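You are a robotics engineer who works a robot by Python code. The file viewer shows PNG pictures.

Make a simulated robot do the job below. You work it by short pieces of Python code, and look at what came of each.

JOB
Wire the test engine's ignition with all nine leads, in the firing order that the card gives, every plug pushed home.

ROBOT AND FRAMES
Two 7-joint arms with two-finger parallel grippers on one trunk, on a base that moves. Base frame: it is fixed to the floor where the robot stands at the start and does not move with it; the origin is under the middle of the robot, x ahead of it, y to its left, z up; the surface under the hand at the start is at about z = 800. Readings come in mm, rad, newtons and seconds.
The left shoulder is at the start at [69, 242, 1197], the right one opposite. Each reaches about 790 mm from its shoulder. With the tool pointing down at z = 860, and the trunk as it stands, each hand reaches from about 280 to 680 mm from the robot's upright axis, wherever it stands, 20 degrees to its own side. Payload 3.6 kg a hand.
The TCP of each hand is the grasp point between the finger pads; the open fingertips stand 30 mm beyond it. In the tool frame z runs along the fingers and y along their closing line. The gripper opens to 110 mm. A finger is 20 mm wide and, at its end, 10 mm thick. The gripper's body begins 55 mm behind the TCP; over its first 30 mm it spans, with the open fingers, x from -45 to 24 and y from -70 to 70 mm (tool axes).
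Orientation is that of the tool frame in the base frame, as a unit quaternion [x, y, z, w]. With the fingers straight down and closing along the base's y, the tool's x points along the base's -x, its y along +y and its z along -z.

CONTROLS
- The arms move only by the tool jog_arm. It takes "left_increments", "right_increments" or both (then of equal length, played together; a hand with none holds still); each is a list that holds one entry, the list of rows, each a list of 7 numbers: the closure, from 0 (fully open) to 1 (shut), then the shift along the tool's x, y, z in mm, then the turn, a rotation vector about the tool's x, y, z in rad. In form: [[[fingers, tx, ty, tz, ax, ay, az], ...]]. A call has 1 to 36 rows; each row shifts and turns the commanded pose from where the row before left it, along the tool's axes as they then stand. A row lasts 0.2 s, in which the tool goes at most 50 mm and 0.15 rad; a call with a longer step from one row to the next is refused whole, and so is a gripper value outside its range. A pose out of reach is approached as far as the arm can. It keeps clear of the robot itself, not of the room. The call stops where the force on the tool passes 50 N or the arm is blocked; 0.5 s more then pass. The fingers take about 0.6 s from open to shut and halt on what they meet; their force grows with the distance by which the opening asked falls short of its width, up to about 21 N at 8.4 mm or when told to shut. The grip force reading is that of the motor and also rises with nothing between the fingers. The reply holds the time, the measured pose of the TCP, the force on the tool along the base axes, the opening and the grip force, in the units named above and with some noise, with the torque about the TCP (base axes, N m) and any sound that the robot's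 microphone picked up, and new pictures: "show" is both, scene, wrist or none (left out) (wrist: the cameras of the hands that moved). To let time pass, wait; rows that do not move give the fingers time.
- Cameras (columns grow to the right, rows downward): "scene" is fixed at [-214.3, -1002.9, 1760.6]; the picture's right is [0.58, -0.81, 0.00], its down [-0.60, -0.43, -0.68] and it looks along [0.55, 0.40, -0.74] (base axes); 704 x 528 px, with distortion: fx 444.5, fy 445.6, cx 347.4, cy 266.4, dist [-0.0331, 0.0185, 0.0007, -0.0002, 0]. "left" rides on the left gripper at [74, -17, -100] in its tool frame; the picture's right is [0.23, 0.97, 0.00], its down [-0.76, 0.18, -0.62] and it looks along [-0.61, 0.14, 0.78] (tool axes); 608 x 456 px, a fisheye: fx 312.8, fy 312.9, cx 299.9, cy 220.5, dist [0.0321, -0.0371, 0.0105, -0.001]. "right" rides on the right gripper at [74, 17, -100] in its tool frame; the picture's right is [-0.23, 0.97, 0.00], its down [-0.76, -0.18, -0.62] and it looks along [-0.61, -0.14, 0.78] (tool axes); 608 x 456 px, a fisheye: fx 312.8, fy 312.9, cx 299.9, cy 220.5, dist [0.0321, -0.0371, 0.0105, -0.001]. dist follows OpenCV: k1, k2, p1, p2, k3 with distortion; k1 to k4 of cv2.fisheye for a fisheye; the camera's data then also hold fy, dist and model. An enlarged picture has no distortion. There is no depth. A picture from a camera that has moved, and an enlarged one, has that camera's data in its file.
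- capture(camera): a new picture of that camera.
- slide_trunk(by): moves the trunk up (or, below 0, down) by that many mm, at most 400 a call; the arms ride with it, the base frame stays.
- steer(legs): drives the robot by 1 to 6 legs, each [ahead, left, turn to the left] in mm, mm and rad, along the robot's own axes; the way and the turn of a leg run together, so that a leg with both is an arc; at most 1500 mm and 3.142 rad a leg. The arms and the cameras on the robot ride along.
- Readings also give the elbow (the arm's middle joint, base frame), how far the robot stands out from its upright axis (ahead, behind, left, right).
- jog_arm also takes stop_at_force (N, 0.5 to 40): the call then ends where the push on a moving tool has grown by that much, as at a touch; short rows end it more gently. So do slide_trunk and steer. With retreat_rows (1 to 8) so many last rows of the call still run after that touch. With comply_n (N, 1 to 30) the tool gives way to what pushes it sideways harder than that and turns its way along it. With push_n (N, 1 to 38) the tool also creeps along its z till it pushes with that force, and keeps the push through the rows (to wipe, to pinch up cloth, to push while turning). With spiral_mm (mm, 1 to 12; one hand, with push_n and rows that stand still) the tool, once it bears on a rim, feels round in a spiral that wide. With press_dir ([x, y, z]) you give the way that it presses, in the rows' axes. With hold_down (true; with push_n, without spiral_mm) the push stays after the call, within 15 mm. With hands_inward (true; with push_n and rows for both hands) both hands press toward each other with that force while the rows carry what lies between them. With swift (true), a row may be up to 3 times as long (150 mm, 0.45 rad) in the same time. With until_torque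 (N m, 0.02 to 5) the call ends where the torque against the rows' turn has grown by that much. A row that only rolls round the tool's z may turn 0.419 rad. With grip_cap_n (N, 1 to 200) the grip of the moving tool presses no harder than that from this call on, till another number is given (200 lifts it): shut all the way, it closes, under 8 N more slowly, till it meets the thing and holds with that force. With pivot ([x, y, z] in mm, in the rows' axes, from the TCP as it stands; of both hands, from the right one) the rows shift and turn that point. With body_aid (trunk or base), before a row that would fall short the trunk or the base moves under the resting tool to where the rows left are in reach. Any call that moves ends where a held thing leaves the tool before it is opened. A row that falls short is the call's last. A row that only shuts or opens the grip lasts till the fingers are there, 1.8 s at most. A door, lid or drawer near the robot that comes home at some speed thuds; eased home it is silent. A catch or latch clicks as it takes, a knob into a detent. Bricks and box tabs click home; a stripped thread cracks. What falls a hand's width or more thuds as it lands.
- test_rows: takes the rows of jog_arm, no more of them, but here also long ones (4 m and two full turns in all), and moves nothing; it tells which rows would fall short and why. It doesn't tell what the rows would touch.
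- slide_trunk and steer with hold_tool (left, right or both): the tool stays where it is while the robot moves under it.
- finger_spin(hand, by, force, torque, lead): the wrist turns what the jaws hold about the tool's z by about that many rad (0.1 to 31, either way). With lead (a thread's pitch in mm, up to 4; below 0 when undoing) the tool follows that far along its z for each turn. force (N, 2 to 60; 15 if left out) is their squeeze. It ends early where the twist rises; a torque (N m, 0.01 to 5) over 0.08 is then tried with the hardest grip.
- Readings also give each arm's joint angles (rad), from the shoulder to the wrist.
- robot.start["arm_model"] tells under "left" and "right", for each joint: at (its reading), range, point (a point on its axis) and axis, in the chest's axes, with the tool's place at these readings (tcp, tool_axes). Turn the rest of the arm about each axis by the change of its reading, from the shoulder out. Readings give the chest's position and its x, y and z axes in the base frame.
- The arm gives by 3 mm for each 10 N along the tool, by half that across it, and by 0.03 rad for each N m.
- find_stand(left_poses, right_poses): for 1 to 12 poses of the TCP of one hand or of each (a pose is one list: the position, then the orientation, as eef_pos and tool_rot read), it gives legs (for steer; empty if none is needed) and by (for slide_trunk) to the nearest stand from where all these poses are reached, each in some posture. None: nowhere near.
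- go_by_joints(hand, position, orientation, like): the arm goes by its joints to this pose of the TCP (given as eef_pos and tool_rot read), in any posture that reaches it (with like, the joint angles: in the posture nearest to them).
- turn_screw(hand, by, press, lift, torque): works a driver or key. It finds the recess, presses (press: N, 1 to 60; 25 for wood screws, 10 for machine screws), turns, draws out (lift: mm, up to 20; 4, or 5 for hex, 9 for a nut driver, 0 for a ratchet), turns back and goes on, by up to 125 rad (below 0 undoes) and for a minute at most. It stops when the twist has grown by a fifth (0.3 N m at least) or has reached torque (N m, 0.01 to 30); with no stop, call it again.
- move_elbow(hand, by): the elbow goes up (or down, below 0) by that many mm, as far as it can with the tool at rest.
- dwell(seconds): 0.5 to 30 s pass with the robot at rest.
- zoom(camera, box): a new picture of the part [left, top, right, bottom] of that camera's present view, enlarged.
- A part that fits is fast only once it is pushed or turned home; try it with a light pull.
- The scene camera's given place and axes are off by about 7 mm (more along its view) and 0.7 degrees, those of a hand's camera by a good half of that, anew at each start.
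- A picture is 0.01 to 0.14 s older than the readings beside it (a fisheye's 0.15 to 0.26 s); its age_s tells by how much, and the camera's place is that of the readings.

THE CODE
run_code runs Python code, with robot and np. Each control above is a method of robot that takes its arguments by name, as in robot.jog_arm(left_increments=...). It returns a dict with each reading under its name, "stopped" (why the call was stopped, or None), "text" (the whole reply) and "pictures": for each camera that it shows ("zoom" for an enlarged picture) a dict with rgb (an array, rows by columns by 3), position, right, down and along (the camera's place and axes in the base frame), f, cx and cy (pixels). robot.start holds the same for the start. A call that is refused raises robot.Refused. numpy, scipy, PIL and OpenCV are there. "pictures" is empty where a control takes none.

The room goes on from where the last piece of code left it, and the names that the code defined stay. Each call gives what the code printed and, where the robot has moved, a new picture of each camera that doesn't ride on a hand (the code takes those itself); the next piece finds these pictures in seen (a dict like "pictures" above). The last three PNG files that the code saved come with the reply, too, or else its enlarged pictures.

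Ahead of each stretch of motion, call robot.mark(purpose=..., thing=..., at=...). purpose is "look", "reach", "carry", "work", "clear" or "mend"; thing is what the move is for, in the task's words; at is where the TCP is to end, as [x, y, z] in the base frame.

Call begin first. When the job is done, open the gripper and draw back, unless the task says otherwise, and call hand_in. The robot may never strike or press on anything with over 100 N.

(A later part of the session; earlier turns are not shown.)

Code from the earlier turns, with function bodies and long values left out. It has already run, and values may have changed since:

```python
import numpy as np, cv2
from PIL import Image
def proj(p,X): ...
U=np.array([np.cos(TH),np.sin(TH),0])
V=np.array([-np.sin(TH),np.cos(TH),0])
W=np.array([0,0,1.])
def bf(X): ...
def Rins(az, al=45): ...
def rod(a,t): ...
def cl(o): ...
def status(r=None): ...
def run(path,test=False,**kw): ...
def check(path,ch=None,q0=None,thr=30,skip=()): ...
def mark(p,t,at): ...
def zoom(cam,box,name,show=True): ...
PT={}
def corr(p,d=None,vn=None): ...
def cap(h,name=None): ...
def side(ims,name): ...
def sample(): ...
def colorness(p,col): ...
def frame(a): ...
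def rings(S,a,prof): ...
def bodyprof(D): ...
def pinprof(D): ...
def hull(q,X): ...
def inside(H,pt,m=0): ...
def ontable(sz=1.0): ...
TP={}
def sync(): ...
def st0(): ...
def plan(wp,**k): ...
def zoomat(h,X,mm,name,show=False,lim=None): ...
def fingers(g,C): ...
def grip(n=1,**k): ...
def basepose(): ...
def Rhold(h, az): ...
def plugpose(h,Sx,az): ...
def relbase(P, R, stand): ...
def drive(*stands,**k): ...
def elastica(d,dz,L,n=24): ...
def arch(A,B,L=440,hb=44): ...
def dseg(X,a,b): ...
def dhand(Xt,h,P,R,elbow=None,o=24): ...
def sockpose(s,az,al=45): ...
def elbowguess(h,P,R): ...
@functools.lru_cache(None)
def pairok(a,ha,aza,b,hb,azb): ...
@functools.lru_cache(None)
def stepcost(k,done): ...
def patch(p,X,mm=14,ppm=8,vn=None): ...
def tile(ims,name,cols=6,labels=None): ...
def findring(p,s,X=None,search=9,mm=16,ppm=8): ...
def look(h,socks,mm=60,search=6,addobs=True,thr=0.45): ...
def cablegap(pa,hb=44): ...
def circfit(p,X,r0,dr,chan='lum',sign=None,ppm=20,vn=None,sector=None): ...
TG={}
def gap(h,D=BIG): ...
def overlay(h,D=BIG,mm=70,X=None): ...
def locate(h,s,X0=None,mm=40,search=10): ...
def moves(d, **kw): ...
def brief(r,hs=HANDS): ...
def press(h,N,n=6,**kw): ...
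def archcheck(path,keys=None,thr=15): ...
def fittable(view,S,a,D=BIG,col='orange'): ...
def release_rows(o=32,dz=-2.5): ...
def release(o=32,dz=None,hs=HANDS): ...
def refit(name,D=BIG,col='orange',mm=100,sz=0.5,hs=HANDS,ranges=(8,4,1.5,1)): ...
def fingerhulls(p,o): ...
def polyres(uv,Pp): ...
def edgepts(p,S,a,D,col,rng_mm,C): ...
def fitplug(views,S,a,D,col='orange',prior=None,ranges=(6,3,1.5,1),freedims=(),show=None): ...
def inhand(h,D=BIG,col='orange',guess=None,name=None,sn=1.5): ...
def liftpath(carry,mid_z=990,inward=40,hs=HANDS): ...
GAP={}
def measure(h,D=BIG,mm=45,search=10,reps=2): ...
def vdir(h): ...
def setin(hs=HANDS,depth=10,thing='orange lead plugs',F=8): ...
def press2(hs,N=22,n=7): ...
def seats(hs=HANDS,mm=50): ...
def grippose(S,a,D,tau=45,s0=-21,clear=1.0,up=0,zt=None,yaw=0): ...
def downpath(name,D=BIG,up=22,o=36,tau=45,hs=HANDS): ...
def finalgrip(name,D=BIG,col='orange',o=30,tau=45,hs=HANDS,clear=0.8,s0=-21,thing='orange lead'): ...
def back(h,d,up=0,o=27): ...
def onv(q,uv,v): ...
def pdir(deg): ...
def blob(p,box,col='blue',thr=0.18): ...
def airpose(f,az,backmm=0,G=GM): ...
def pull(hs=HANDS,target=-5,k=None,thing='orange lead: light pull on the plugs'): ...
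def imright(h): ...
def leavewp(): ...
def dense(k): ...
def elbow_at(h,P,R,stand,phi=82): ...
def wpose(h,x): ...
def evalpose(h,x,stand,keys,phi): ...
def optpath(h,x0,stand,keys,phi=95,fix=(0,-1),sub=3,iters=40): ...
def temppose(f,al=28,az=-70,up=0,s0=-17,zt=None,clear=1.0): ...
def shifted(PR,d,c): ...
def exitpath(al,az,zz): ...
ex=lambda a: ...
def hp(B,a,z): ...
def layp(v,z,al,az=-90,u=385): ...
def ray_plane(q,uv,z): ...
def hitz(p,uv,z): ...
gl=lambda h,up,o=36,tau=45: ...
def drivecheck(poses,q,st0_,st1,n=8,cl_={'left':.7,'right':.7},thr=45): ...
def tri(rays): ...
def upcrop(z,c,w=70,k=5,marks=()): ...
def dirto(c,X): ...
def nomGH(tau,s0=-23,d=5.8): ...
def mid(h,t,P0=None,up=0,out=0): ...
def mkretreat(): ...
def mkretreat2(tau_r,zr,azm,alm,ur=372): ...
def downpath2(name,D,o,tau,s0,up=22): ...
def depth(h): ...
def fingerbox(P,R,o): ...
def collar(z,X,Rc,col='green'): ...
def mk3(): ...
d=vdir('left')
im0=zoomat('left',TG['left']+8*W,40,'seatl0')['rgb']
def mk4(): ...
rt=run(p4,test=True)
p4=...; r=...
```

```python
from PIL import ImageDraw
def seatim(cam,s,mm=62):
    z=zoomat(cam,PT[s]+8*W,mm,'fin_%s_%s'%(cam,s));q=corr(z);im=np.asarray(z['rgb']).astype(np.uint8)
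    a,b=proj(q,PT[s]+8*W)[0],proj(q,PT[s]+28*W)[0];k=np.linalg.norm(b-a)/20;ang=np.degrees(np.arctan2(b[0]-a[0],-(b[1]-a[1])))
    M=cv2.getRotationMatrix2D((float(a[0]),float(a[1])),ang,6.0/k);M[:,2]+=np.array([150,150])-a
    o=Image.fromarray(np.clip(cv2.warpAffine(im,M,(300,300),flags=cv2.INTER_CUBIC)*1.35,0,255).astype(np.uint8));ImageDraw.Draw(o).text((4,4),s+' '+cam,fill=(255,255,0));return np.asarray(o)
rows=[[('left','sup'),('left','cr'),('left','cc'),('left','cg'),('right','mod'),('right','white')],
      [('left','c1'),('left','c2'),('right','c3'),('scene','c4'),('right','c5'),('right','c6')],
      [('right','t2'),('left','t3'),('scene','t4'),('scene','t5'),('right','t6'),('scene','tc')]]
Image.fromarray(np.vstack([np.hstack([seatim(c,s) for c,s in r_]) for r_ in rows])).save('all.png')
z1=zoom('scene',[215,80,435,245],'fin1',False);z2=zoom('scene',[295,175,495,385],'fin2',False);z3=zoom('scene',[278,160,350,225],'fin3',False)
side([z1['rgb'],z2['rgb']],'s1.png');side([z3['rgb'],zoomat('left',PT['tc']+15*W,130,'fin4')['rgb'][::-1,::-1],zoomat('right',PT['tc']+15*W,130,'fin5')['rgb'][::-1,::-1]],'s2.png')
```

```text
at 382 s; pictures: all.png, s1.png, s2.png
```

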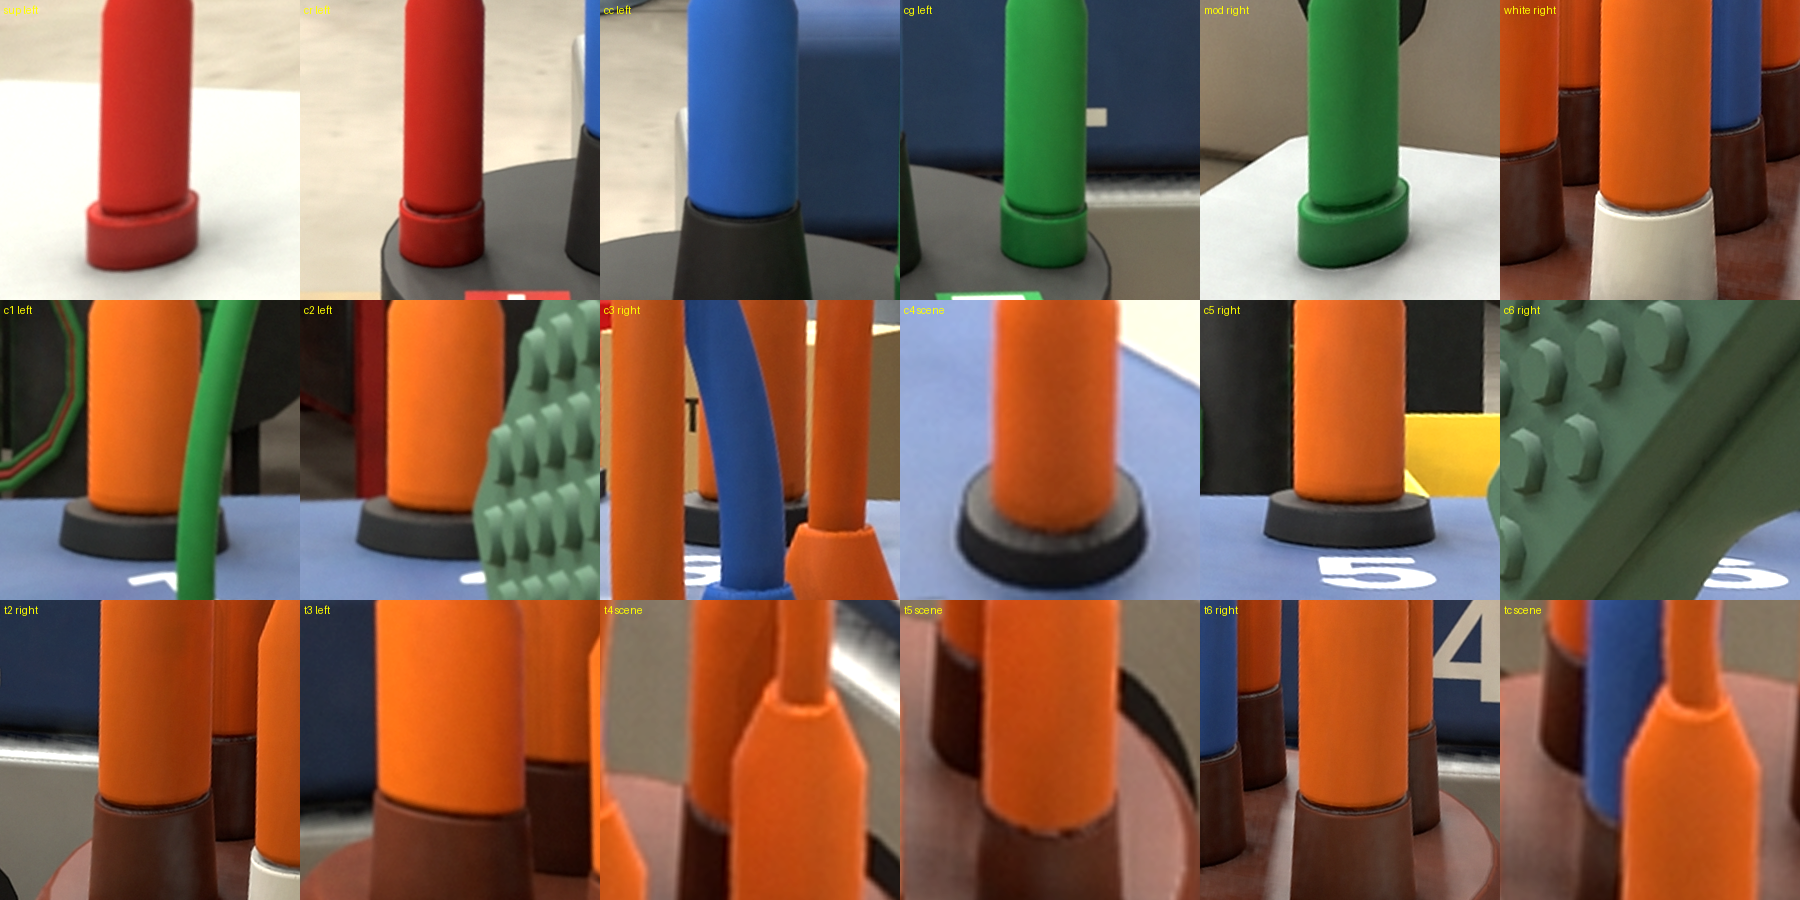

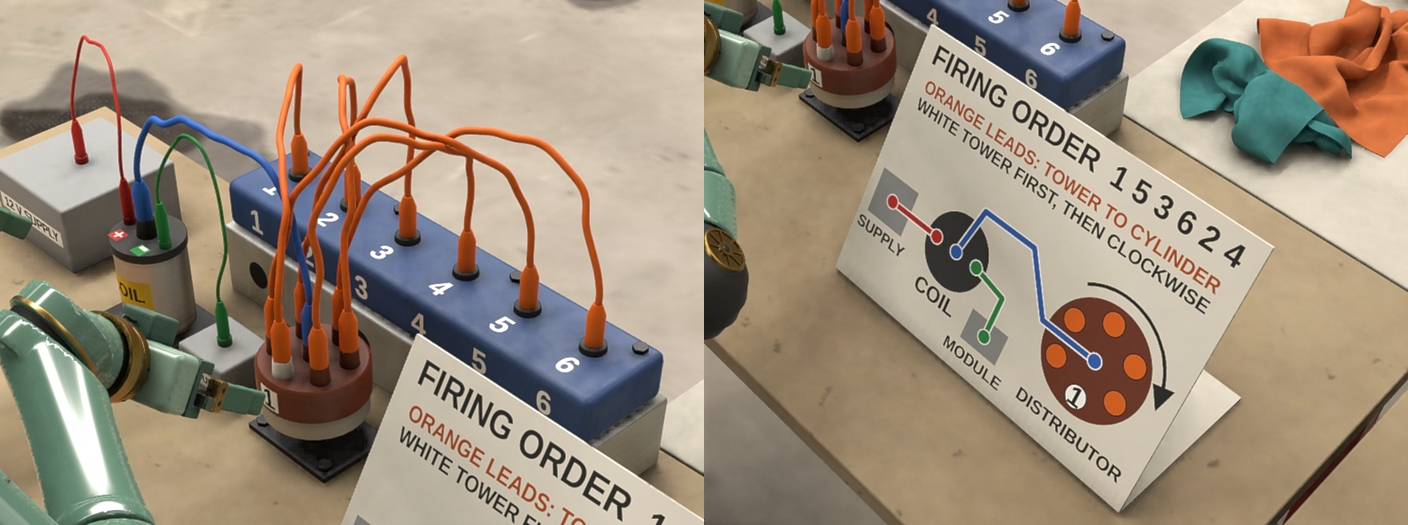

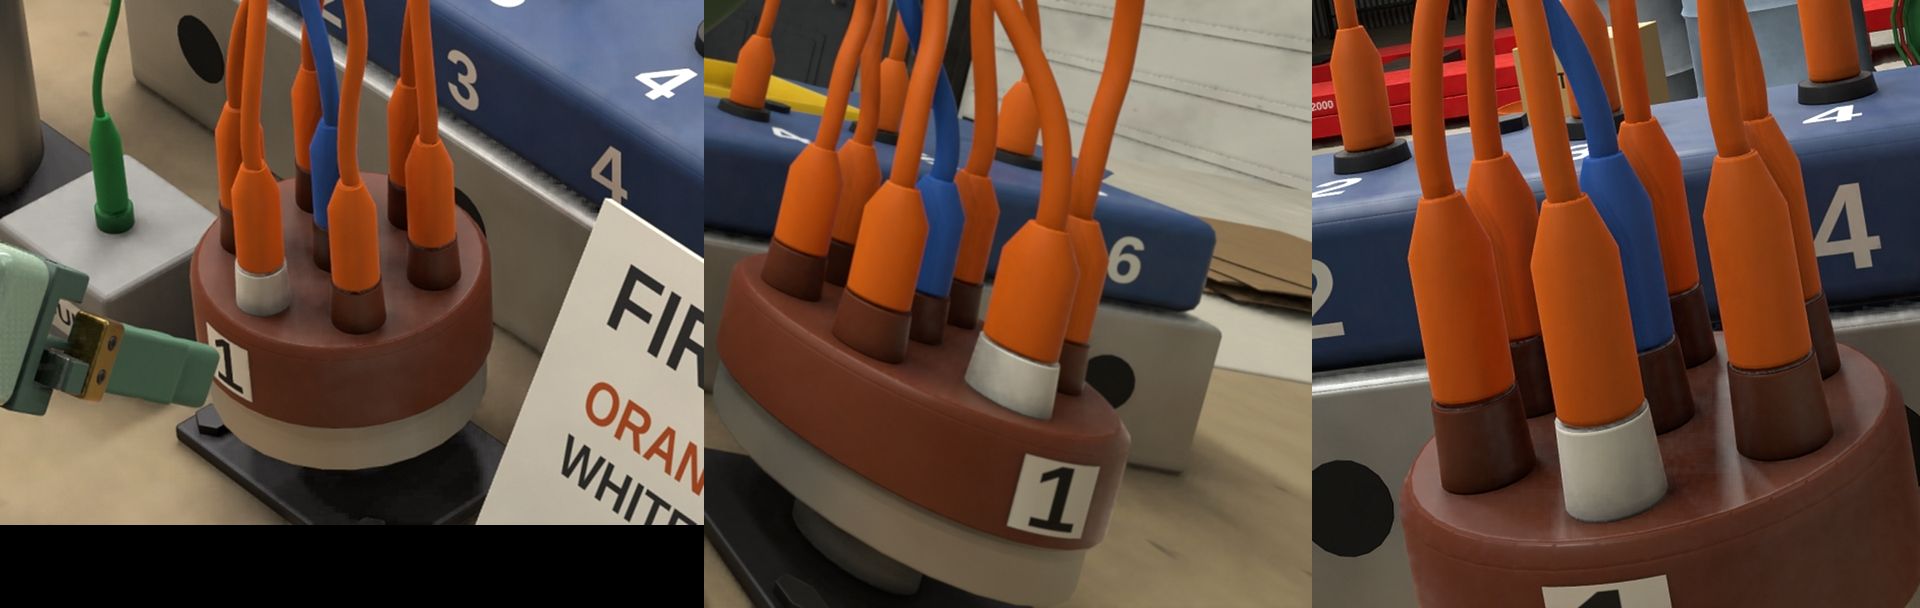

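Request:
hand_in()

```text
Handed in.
```

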